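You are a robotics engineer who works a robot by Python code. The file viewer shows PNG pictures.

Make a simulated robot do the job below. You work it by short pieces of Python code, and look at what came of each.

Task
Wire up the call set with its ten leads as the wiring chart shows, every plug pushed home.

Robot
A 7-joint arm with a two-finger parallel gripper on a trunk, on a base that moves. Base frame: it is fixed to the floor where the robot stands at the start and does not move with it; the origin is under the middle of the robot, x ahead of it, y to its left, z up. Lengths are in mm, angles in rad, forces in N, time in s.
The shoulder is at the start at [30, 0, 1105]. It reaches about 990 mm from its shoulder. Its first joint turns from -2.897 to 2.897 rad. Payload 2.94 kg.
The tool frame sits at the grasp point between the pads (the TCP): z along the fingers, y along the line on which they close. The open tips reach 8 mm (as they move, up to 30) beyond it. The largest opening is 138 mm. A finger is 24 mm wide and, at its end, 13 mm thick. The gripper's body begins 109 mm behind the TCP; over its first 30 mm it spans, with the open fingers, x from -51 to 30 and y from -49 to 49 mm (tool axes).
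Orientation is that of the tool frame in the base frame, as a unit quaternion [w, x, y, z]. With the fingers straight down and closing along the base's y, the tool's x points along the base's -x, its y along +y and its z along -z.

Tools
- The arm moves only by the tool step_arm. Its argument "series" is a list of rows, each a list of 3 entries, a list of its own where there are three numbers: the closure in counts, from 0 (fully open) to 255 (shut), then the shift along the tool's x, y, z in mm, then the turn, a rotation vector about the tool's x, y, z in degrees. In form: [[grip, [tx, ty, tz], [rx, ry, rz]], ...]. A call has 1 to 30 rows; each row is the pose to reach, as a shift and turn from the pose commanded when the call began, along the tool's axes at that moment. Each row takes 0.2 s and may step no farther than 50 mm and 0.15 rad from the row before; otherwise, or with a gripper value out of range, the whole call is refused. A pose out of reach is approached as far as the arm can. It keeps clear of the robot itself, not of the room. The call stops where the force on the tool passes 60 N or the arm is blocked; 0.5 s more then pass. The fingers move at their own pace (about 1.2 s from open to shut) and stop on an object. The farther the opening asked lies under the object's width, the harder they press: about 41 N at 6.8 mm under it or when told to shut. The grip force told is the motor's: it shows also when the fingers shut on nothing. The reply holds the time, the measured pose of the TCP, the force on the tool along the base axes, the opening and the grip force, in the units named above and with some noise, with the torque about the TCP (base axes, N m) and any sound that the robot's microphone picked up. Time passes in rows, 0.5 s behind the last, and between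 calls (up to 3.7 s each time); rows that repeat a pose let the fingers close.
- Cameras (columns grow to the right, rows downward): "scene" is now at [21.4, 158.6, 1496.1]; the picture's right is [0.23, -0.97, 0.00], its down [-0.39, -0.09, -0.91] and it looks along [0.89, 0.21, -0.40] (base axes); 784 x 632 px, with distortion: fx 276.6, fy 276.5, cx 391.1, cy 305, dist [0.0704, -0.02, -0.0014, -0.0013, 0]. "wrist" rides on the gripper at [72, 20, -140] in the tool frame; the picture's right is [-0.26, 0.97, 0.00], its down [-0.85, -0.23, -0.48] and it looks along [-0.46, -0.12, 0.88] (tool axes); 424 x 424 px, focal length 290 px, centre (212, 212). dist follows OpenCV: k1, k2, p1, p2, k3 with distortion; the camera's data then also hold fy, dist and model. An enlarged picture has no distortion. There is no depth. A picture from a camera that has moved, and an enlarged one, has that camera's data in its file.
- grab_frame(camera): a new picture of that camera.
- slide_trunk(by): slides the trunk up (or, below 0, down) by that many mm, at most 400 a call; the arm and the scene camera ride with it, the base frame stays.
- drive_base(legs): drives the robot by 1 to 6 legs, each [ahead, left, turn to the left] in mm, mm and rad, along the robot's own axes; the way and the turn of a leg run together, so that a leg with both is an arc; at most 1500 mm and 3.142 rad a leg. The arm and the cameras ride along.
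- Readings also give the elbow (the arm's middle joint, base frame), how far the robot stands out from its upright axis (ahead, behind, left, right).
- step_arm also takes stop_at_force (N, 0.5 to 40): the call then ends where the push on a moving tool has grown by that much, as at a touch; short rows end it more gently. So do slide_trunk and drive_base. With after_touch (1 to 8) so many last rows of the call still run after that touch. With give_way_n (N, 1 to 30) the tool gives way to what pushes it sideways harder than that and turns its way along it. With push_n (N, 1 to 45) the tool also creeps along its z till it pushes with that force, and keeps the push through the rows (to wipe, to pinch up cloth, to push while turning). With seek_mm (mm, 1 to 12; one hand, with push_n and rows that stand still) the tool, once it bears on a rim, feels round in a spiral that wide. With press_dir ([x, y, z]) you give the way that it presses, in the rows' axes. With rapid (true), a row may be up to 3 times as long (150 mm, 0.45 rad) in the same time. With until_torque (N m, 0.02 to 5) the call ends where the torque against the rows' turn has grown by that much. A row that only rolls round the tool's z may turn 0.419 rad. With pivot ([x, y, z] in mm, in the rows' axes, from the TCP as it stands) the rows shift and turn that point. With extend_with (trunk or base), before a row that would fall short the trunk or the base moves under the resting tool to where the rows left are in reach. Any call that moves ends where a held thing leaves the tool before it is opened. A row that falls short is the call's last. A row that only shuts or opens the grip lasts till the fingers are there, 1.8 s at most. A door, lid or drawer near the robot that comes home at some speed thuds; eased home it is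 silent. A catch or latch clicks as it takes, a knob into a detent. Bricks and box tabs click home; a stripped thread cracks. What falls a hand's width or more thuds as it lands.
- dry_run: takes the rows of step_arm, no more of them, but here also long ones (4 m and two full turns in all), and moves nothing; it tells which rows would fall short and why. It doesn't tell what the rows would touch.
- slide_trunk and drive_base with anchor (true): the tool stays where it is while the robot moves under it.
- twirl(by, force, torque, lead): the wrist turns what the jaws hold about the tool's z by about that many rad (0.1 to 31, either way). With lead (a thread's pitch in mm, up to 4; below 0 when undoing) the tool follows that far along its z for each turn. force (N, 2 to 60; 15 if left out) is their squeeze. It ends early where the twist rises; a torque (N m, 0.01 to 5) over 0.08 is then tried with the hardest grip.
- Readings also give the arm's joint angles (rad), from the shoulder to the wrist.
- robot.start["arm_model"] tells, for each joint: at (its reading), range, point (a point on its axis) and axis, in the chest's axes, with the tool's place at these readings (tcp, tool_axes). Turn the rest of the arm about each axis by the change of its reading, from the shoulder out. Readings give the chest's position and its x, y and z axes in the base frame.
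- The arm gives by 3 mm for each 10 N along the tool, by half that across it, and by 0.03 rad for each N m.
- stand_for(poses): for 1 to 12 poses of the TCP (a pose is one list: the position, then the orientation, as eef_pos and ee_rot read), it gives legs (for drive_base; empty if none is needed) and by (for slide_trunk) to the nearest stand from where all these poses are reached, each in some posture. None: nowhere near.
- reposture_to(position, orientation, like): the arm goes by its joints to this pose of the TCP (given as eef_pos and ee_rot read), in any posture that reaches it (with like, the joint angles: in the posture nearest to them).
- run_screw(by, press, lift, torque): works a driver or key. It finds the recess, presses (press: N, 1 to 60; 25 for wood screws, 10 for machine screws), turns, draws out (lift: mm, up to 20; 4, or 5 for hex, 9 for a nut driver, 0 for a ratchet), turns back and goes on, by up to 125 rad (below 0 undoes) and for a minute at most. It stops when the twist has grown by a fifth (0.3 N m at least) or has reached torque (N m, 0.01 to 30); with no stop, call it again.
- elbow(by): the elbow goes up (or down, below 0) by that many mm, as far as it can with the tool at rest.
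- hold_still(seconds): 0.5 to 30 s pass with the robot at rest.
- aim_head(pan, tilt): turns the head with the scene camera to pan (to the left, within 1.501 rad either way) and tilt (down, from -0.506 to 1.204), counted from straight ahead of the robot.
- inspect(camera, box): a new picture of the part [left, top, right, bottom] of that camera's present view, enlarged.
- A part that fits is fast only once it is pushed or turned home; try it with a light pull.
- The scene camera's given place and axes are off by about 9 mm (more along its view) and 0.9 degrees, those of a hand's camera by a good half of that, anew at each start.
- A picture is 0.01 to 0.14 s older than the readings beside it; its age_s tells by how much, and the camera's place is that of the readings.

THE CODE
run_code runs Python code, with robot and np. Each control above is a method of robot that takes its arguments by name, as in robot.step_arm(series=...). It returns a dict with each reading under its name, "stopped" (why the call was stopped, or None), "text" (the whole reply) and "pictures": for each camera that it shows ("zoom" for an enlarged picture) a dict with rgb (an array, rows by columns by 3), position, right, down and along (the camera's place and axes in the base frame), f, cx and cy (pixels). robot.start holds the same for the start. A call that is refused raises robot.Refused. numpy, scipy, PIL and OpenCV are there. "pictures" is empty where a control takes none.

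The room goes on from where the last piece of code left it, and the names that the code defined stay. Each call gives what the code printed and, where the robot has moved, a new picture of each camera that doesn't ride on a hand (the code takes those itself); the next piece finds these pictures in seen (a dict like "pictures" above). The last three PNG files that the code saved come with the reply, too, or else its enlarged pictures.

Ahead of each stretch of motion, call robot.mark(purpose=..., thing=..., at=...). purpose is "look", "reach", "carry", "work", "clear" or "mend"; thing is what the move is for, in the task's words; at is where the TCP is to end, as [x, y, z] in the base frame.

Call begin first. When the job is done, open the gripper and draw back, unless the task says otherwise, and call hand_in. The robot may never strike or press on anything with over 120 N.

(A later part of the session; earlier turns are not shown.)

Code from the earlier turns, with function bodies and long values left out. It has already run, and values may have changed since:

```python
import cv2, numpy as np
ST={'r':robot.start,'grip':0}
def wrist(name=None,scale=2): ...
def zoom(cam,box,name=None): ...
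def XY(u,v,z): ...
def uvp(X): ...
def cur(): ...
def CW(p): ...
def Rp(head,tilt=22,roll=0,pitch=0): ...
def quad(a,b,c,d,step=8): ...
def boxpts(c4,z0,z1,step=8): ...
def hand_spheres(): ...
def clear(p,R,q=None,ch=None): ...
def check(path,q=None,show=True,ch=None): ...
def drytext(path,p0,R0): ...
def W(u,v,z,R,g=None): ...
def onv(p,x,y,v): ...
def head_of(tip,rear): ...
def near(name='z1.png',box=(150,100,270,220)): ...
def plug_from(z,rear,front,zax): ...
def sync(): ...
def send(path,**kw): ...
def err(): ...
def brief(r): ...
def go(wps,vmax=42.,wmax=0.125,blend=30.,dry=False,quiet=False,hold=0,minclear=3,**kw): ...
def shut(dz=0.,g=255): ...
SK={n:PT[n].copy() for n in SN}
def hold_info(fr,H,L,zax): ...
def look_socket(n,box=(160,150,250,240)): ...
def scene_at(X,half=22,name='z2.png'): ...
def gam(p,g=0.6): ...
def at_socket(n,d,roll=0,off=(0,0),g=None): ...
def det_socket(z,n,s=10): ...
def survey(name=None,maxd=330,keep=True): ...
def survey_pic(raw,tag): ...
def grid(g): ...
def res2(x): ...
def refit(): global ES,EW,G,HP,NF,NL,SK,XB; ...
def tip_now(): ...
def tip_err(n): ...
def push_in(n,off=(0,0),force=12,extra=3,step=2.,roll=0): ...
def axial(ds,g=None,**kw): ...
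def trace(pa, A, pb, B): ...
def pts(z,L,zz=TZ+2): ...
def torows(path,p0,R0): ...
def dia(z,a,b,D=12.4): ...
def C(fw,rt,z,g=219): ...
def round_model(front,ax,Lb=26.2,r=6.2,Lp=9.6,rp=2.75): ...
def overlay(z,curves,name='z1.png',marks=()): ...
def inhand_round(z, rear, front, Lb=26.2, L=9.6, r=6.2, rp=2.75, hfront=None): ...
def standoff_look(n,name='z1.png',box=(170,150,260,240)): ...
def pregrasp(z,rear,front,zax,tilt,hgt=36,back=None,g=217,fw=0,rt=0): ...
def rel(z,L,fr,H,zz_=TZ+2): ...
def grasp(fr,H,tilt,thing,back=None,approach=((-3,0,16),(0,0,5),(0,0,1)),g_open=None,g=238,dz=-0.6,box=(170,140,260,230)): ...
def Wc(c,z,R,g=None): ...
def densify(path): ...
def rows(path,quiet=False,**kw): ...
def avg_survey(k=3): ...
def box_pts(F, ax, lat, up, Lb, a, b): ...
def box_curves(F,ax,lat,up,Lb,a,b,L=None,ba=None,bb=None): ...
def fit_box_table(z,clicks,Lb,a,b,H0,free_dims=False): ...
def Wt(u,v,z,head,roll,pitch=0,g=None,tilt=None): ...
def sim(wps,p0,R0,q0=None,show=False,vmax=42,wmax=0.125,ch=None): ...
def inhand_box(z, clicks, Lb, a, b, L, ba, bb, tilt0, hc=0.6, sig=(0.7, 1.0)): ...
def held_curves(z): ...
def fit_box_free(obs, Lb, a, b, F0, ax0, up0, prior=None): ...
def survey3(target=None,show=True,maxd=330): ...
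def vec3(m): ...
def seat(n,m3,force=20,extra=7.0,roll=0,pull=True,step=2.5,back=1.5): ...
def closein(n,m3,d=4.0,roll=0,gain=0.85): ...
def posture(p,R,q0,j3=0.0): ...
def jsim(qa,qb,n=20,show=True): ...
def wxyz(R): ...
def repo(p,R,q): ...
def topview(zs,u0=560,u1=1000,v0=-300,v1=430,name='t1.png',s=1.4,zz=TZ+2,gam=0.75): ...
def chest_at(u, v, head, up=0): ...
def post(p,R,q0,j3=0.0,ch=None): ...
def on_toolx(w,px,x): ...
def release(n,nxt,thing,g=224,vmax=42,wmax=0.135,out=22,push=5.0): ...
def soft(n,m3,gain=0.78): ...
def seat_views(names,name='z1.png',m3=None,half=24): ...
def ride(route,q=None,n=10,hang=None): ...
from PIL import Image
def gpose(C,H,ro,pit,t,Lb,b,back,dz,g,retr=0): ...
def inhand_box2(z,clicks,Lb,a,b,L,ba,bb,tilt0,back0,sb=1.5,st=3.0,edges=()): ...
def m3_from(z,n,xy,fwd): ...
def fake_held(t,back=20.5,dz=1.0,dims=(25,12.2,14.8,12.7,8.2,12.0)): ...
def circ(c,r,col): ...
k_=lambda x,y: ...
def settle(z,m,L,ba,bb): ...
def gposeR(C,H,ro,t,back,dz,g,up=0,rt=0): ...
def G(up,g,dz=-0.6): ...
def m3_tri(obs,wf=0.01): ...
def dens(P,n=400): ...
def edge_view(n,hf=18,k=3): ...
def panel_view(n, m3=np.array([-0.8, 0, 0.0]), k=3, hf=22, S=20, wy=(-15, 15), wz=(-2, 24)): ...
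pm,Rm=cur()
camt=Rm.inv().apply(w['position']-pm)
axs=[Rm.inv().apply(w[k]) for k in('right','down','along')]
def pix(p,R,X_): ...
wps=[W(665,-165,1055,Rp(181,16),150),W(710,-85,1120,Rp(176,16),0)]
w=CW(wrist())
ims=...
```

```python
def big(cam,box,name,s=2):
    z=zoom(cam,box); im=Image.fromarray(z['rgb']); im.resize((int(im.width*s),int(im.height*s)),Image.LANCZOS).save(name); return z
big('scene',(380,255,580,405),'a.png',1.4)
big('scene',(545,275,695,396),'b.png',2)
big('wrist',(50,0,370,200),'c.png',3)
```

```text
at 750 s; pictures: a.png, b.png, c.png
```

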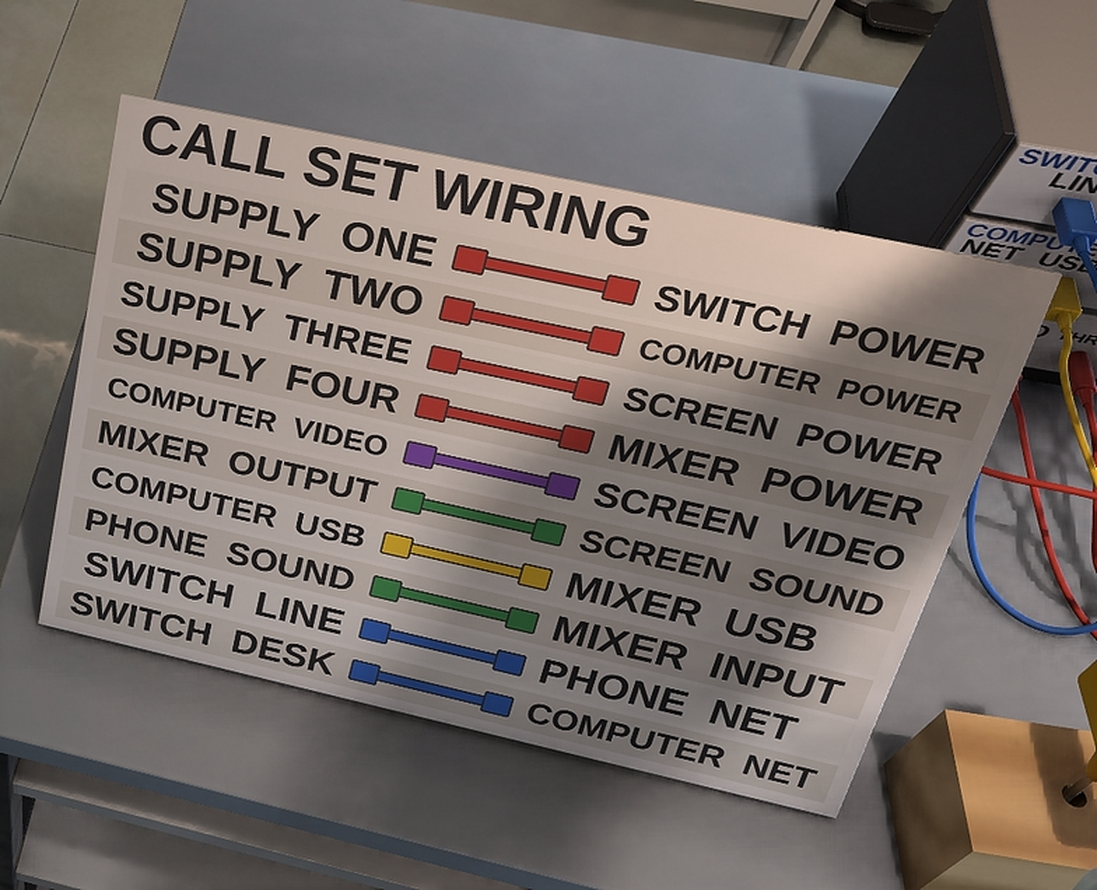

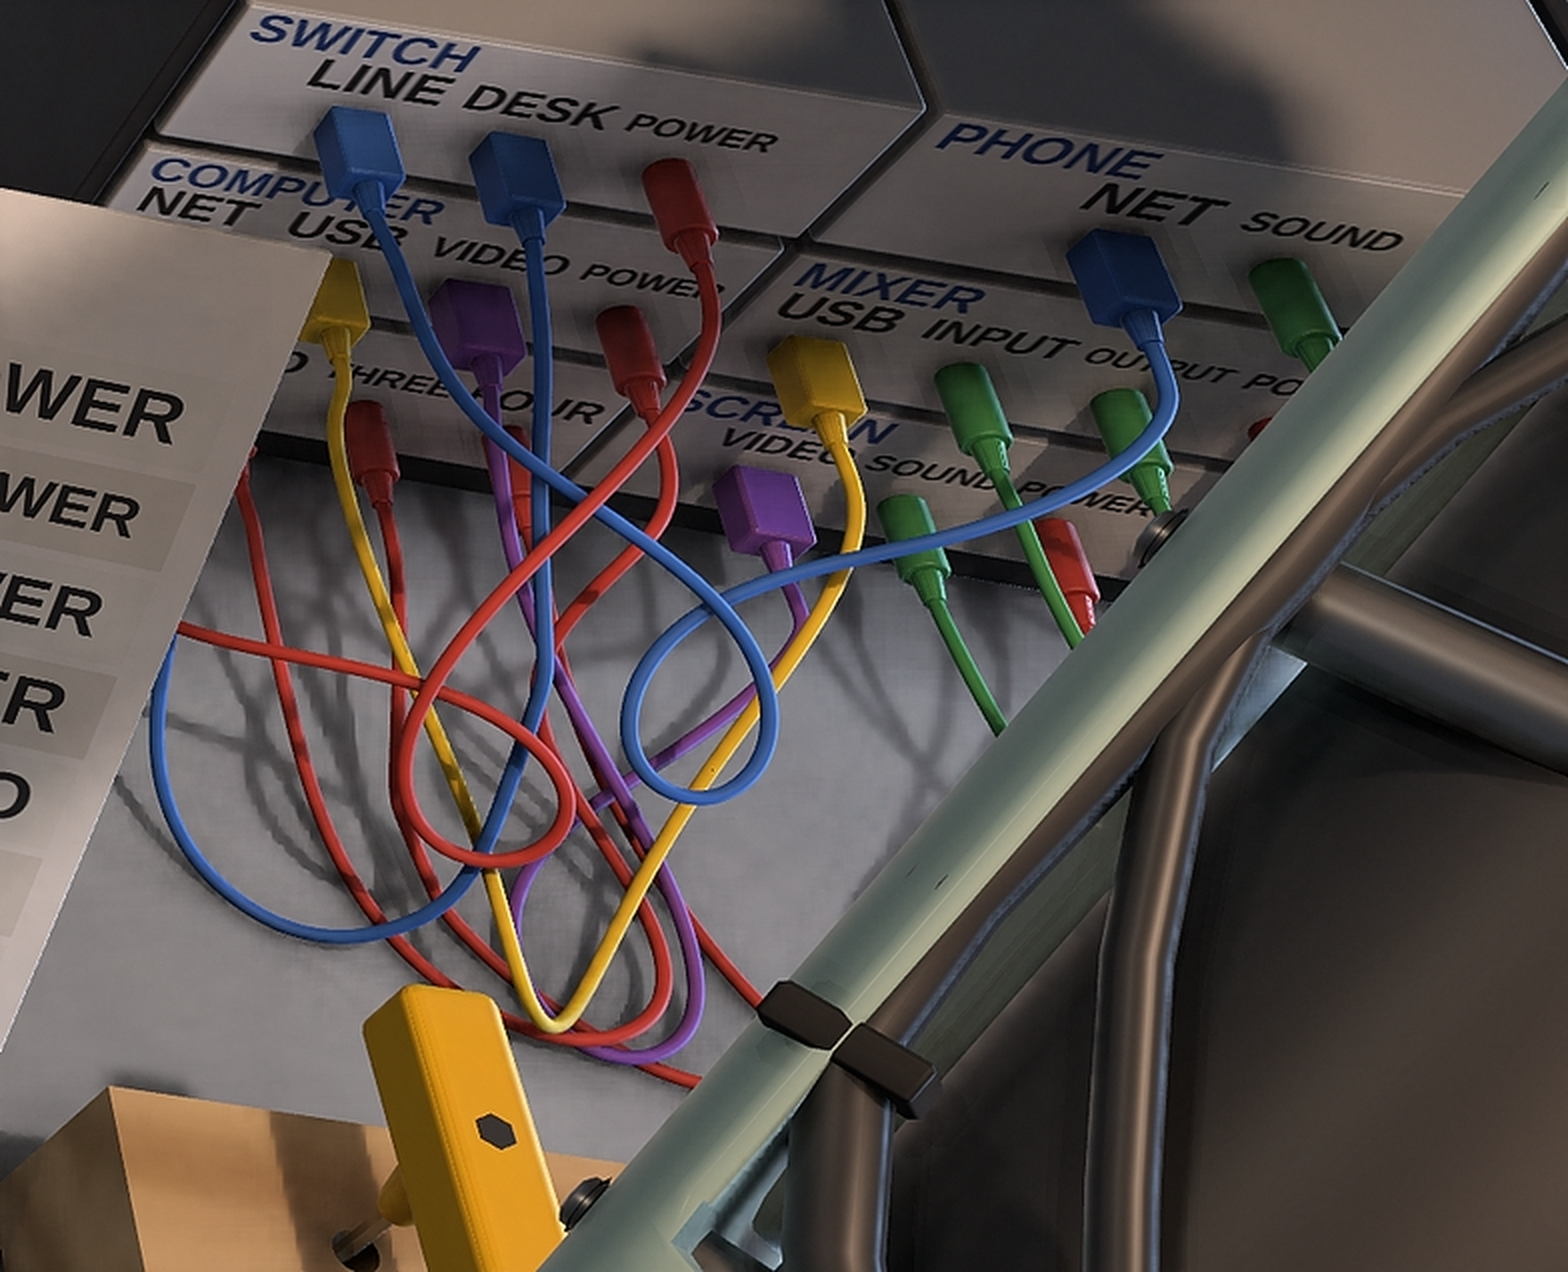

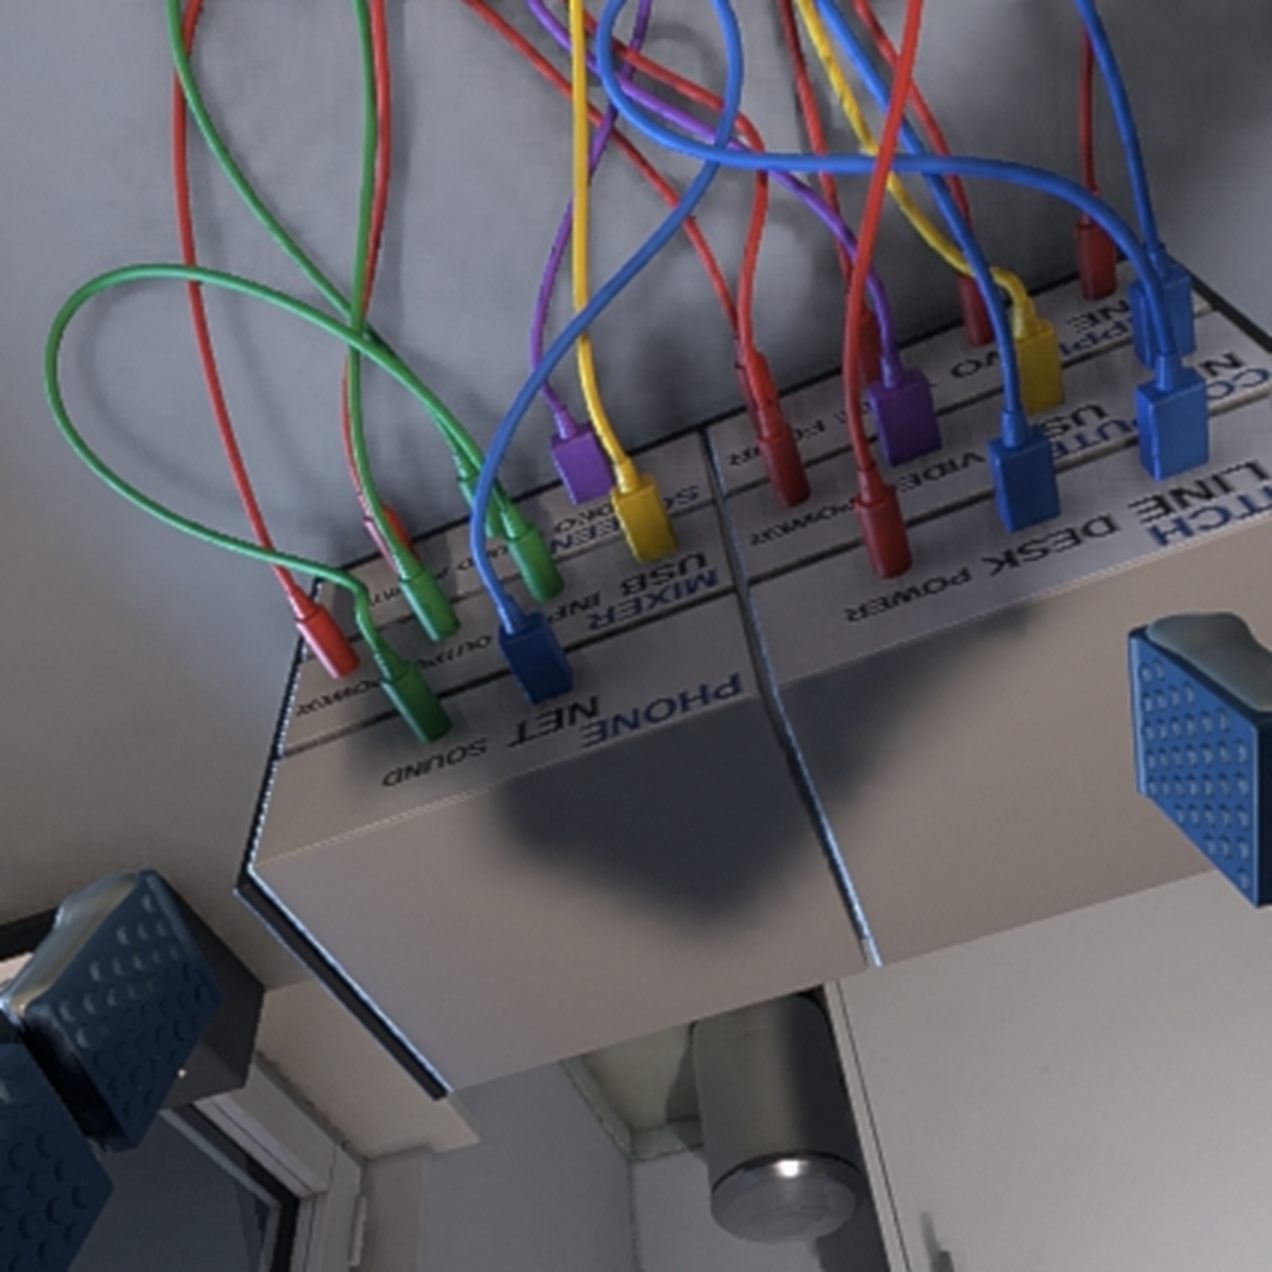

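```python
cand=W(830,-70,1150,Rp(176,10),0); p,R,g=cand
print([pix(p,R,XY(*q)).tolist() for q in [(600,51,897),(600,-254,836),(880,-100,800),(880,80,800),(750,120,800),(800,-300,800)]])
_=go([cand],dry=True)
robot.mark(purpose='clear',thing='the wired call set',at=list(p))
r=go([cand],hold=1)
big('wrist',(60,0,400,300),'c.png',3)
```

```text
[[181.0, 226.0], [335.0, 160.0], [206.0, 18.0], [96.0, 63.0], [116.0, 144.0], [348.0, 27.0]]
rows 5 clear {} limit margin 0.80 ikerr 0.000 q end [ 0.49  0.58 -0.46  1.3   0.4   1.2  -0.93] elbow [1078.4 -350.6 1507.2]
every row is in reach
rows 6 clear {} limit margin 0.80 ikerr 0.000 q end [ 0.49  0.58 -0.46  1.3   0.4   1.2  -0.93] elbow [1078.4 -350.6 1507.2]
t 751.6 F uvz [ 0.8 -0.2  0.7] T [0.02, 0.0, 0.03] open 137.7 gf 0.0 J [0.489, 0.578, -0.45, 1.311, 0.386, 1.196, -0.915] stopped None
at 752 s; pictures: scene, c.png
```

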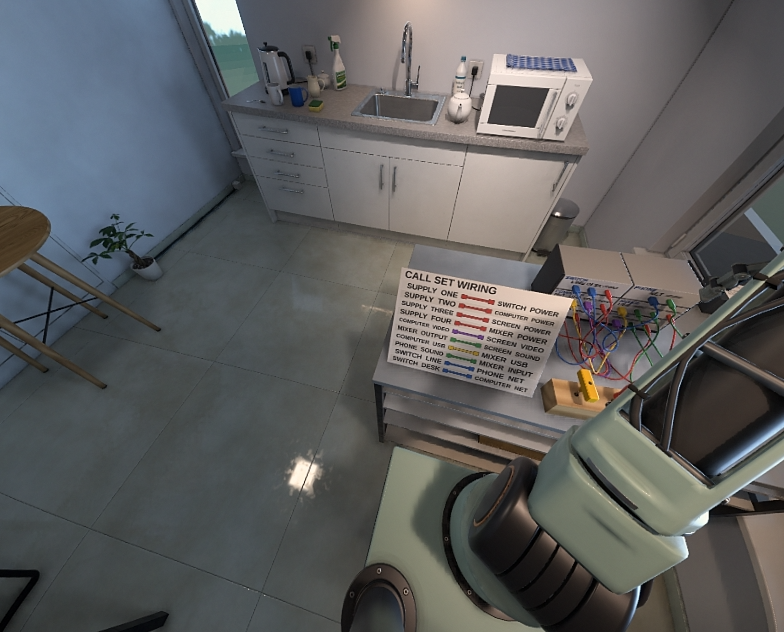

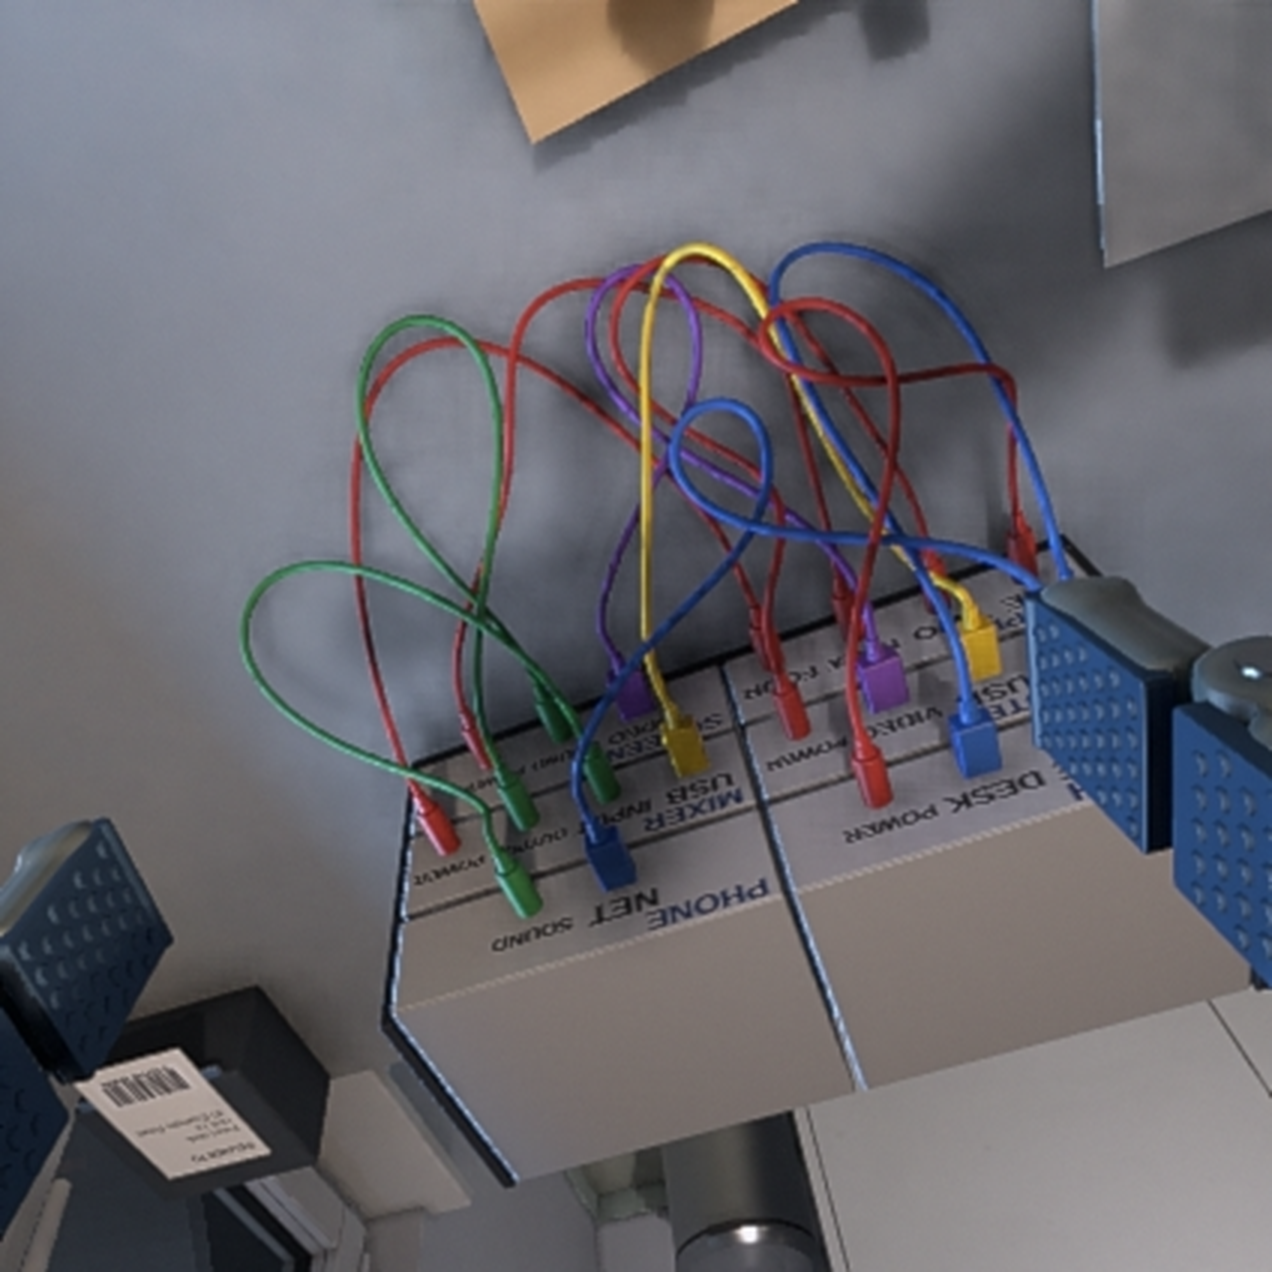

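```python
big('scene',(590,280,720,385),'a.png',1.8)
big('wrist',(115,110,245,240),'b.png',2.5)
print(ST['r']['text'][:400])
```

```text
t: 751.6
eef_pos: [794.9, 217.7, 1182.8]
ee_rot: [0.01, 0.986, 0.143, -0.085]
wrist_force: [0.8, 0.1, 0.7]
torque: [0.02, 0.0, 0.03]
opening: 137.7
grip_force: 0.0
joint angles: [0.489, 0.578, -0.45, 1.311, 0.386, 1.196, -0.915]
elbow: [1132.4, 43.7, 1512.1]
joints allow a turn about the tool's z of: [4.189, -2.269]
trunk travel left (down, up): [-445.0, 9.0]
robot x, y, heading: [1378.4, 8.5, -2.
at 752 s; pictures: a.png, b.png
```

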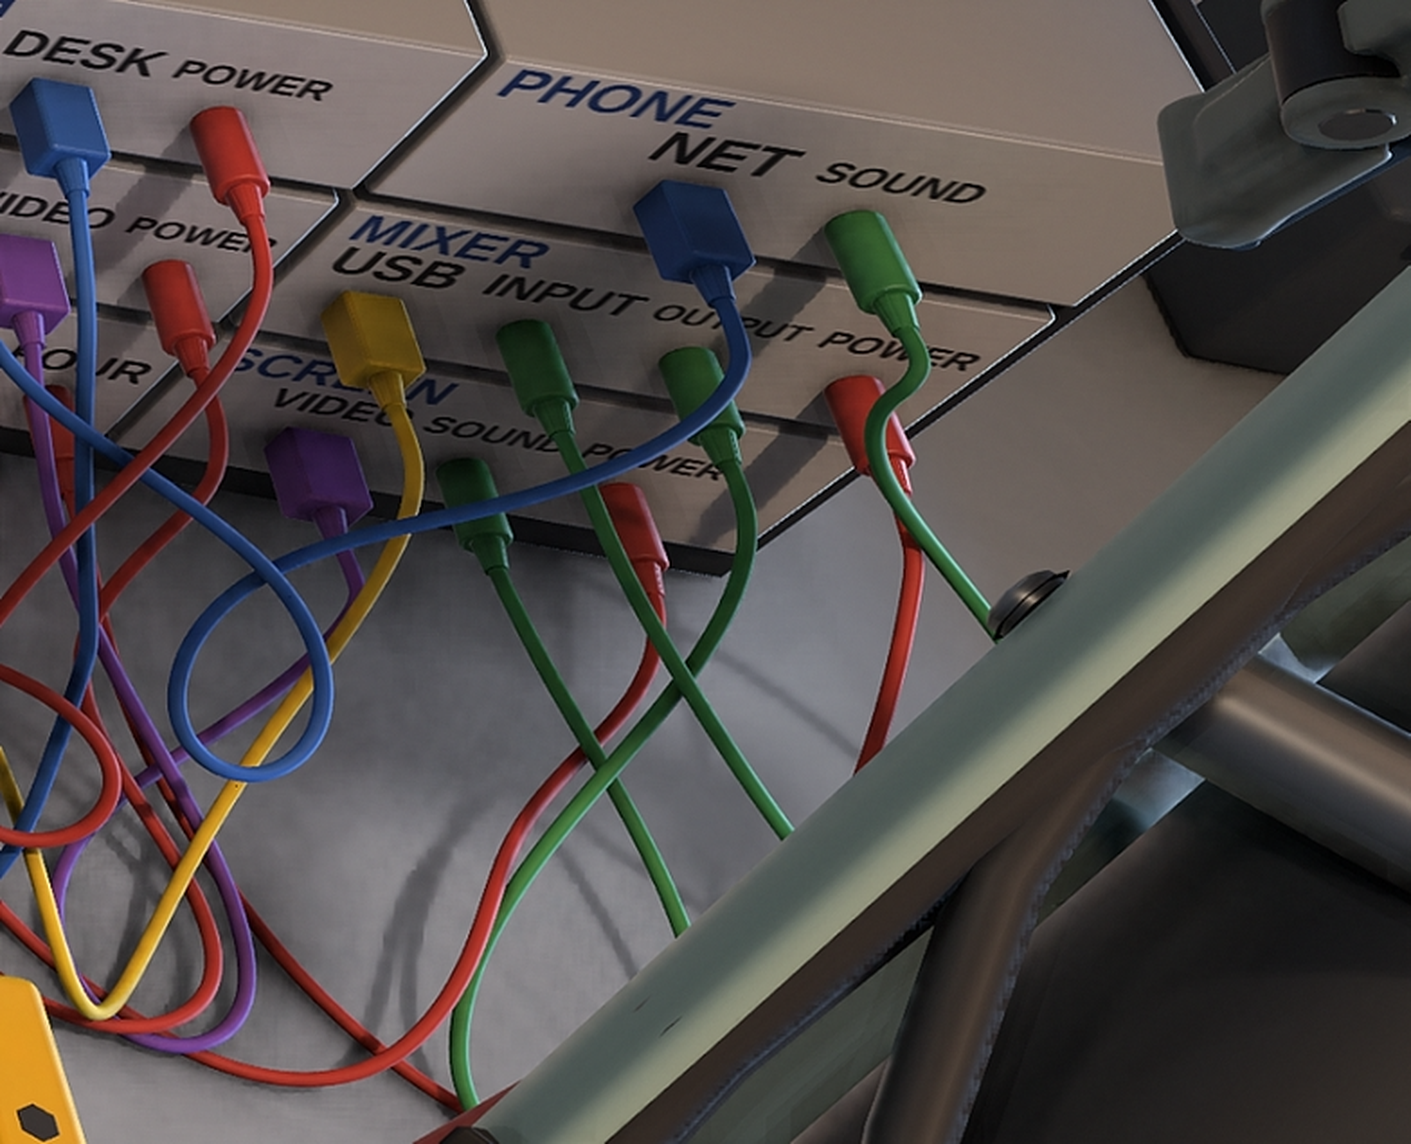

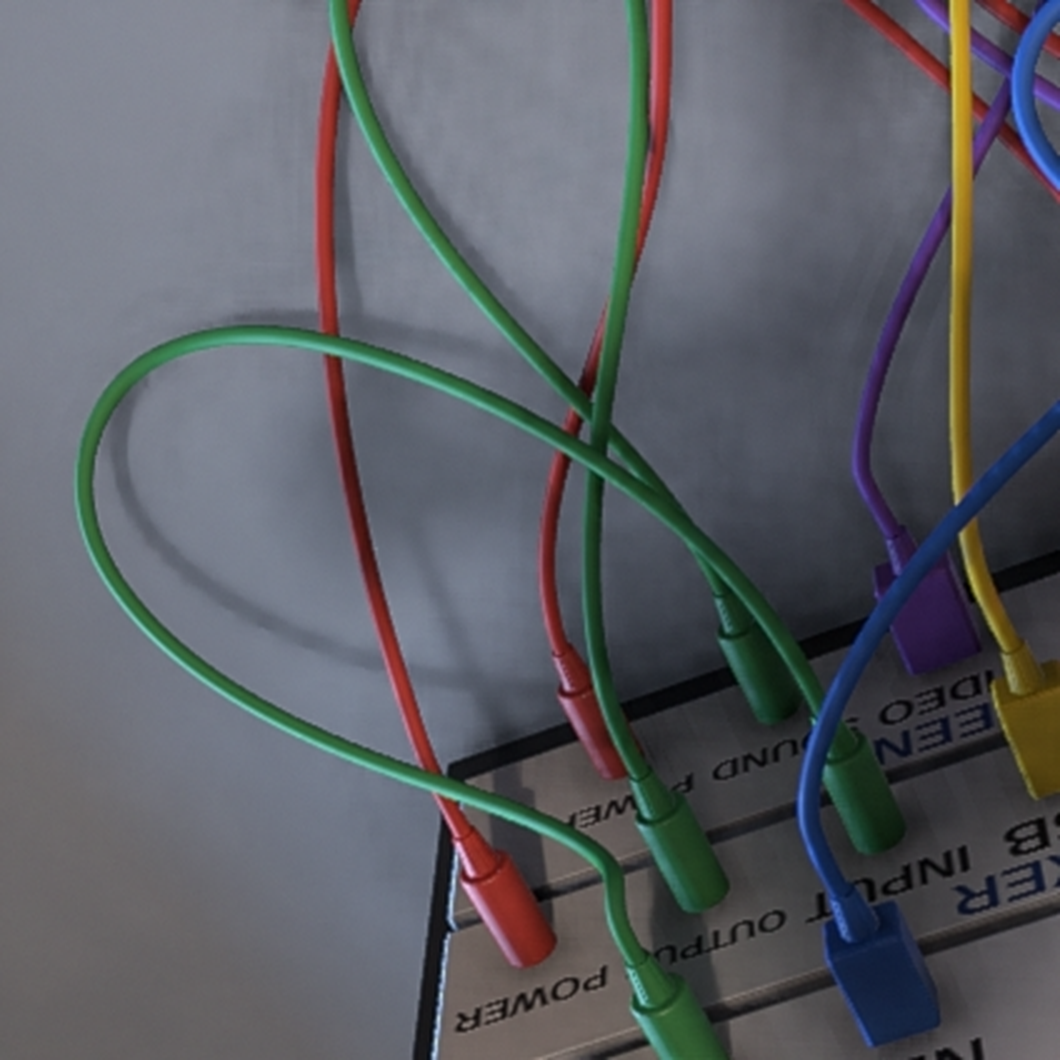

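Request:
hand_in()

```text
Handed in.
```

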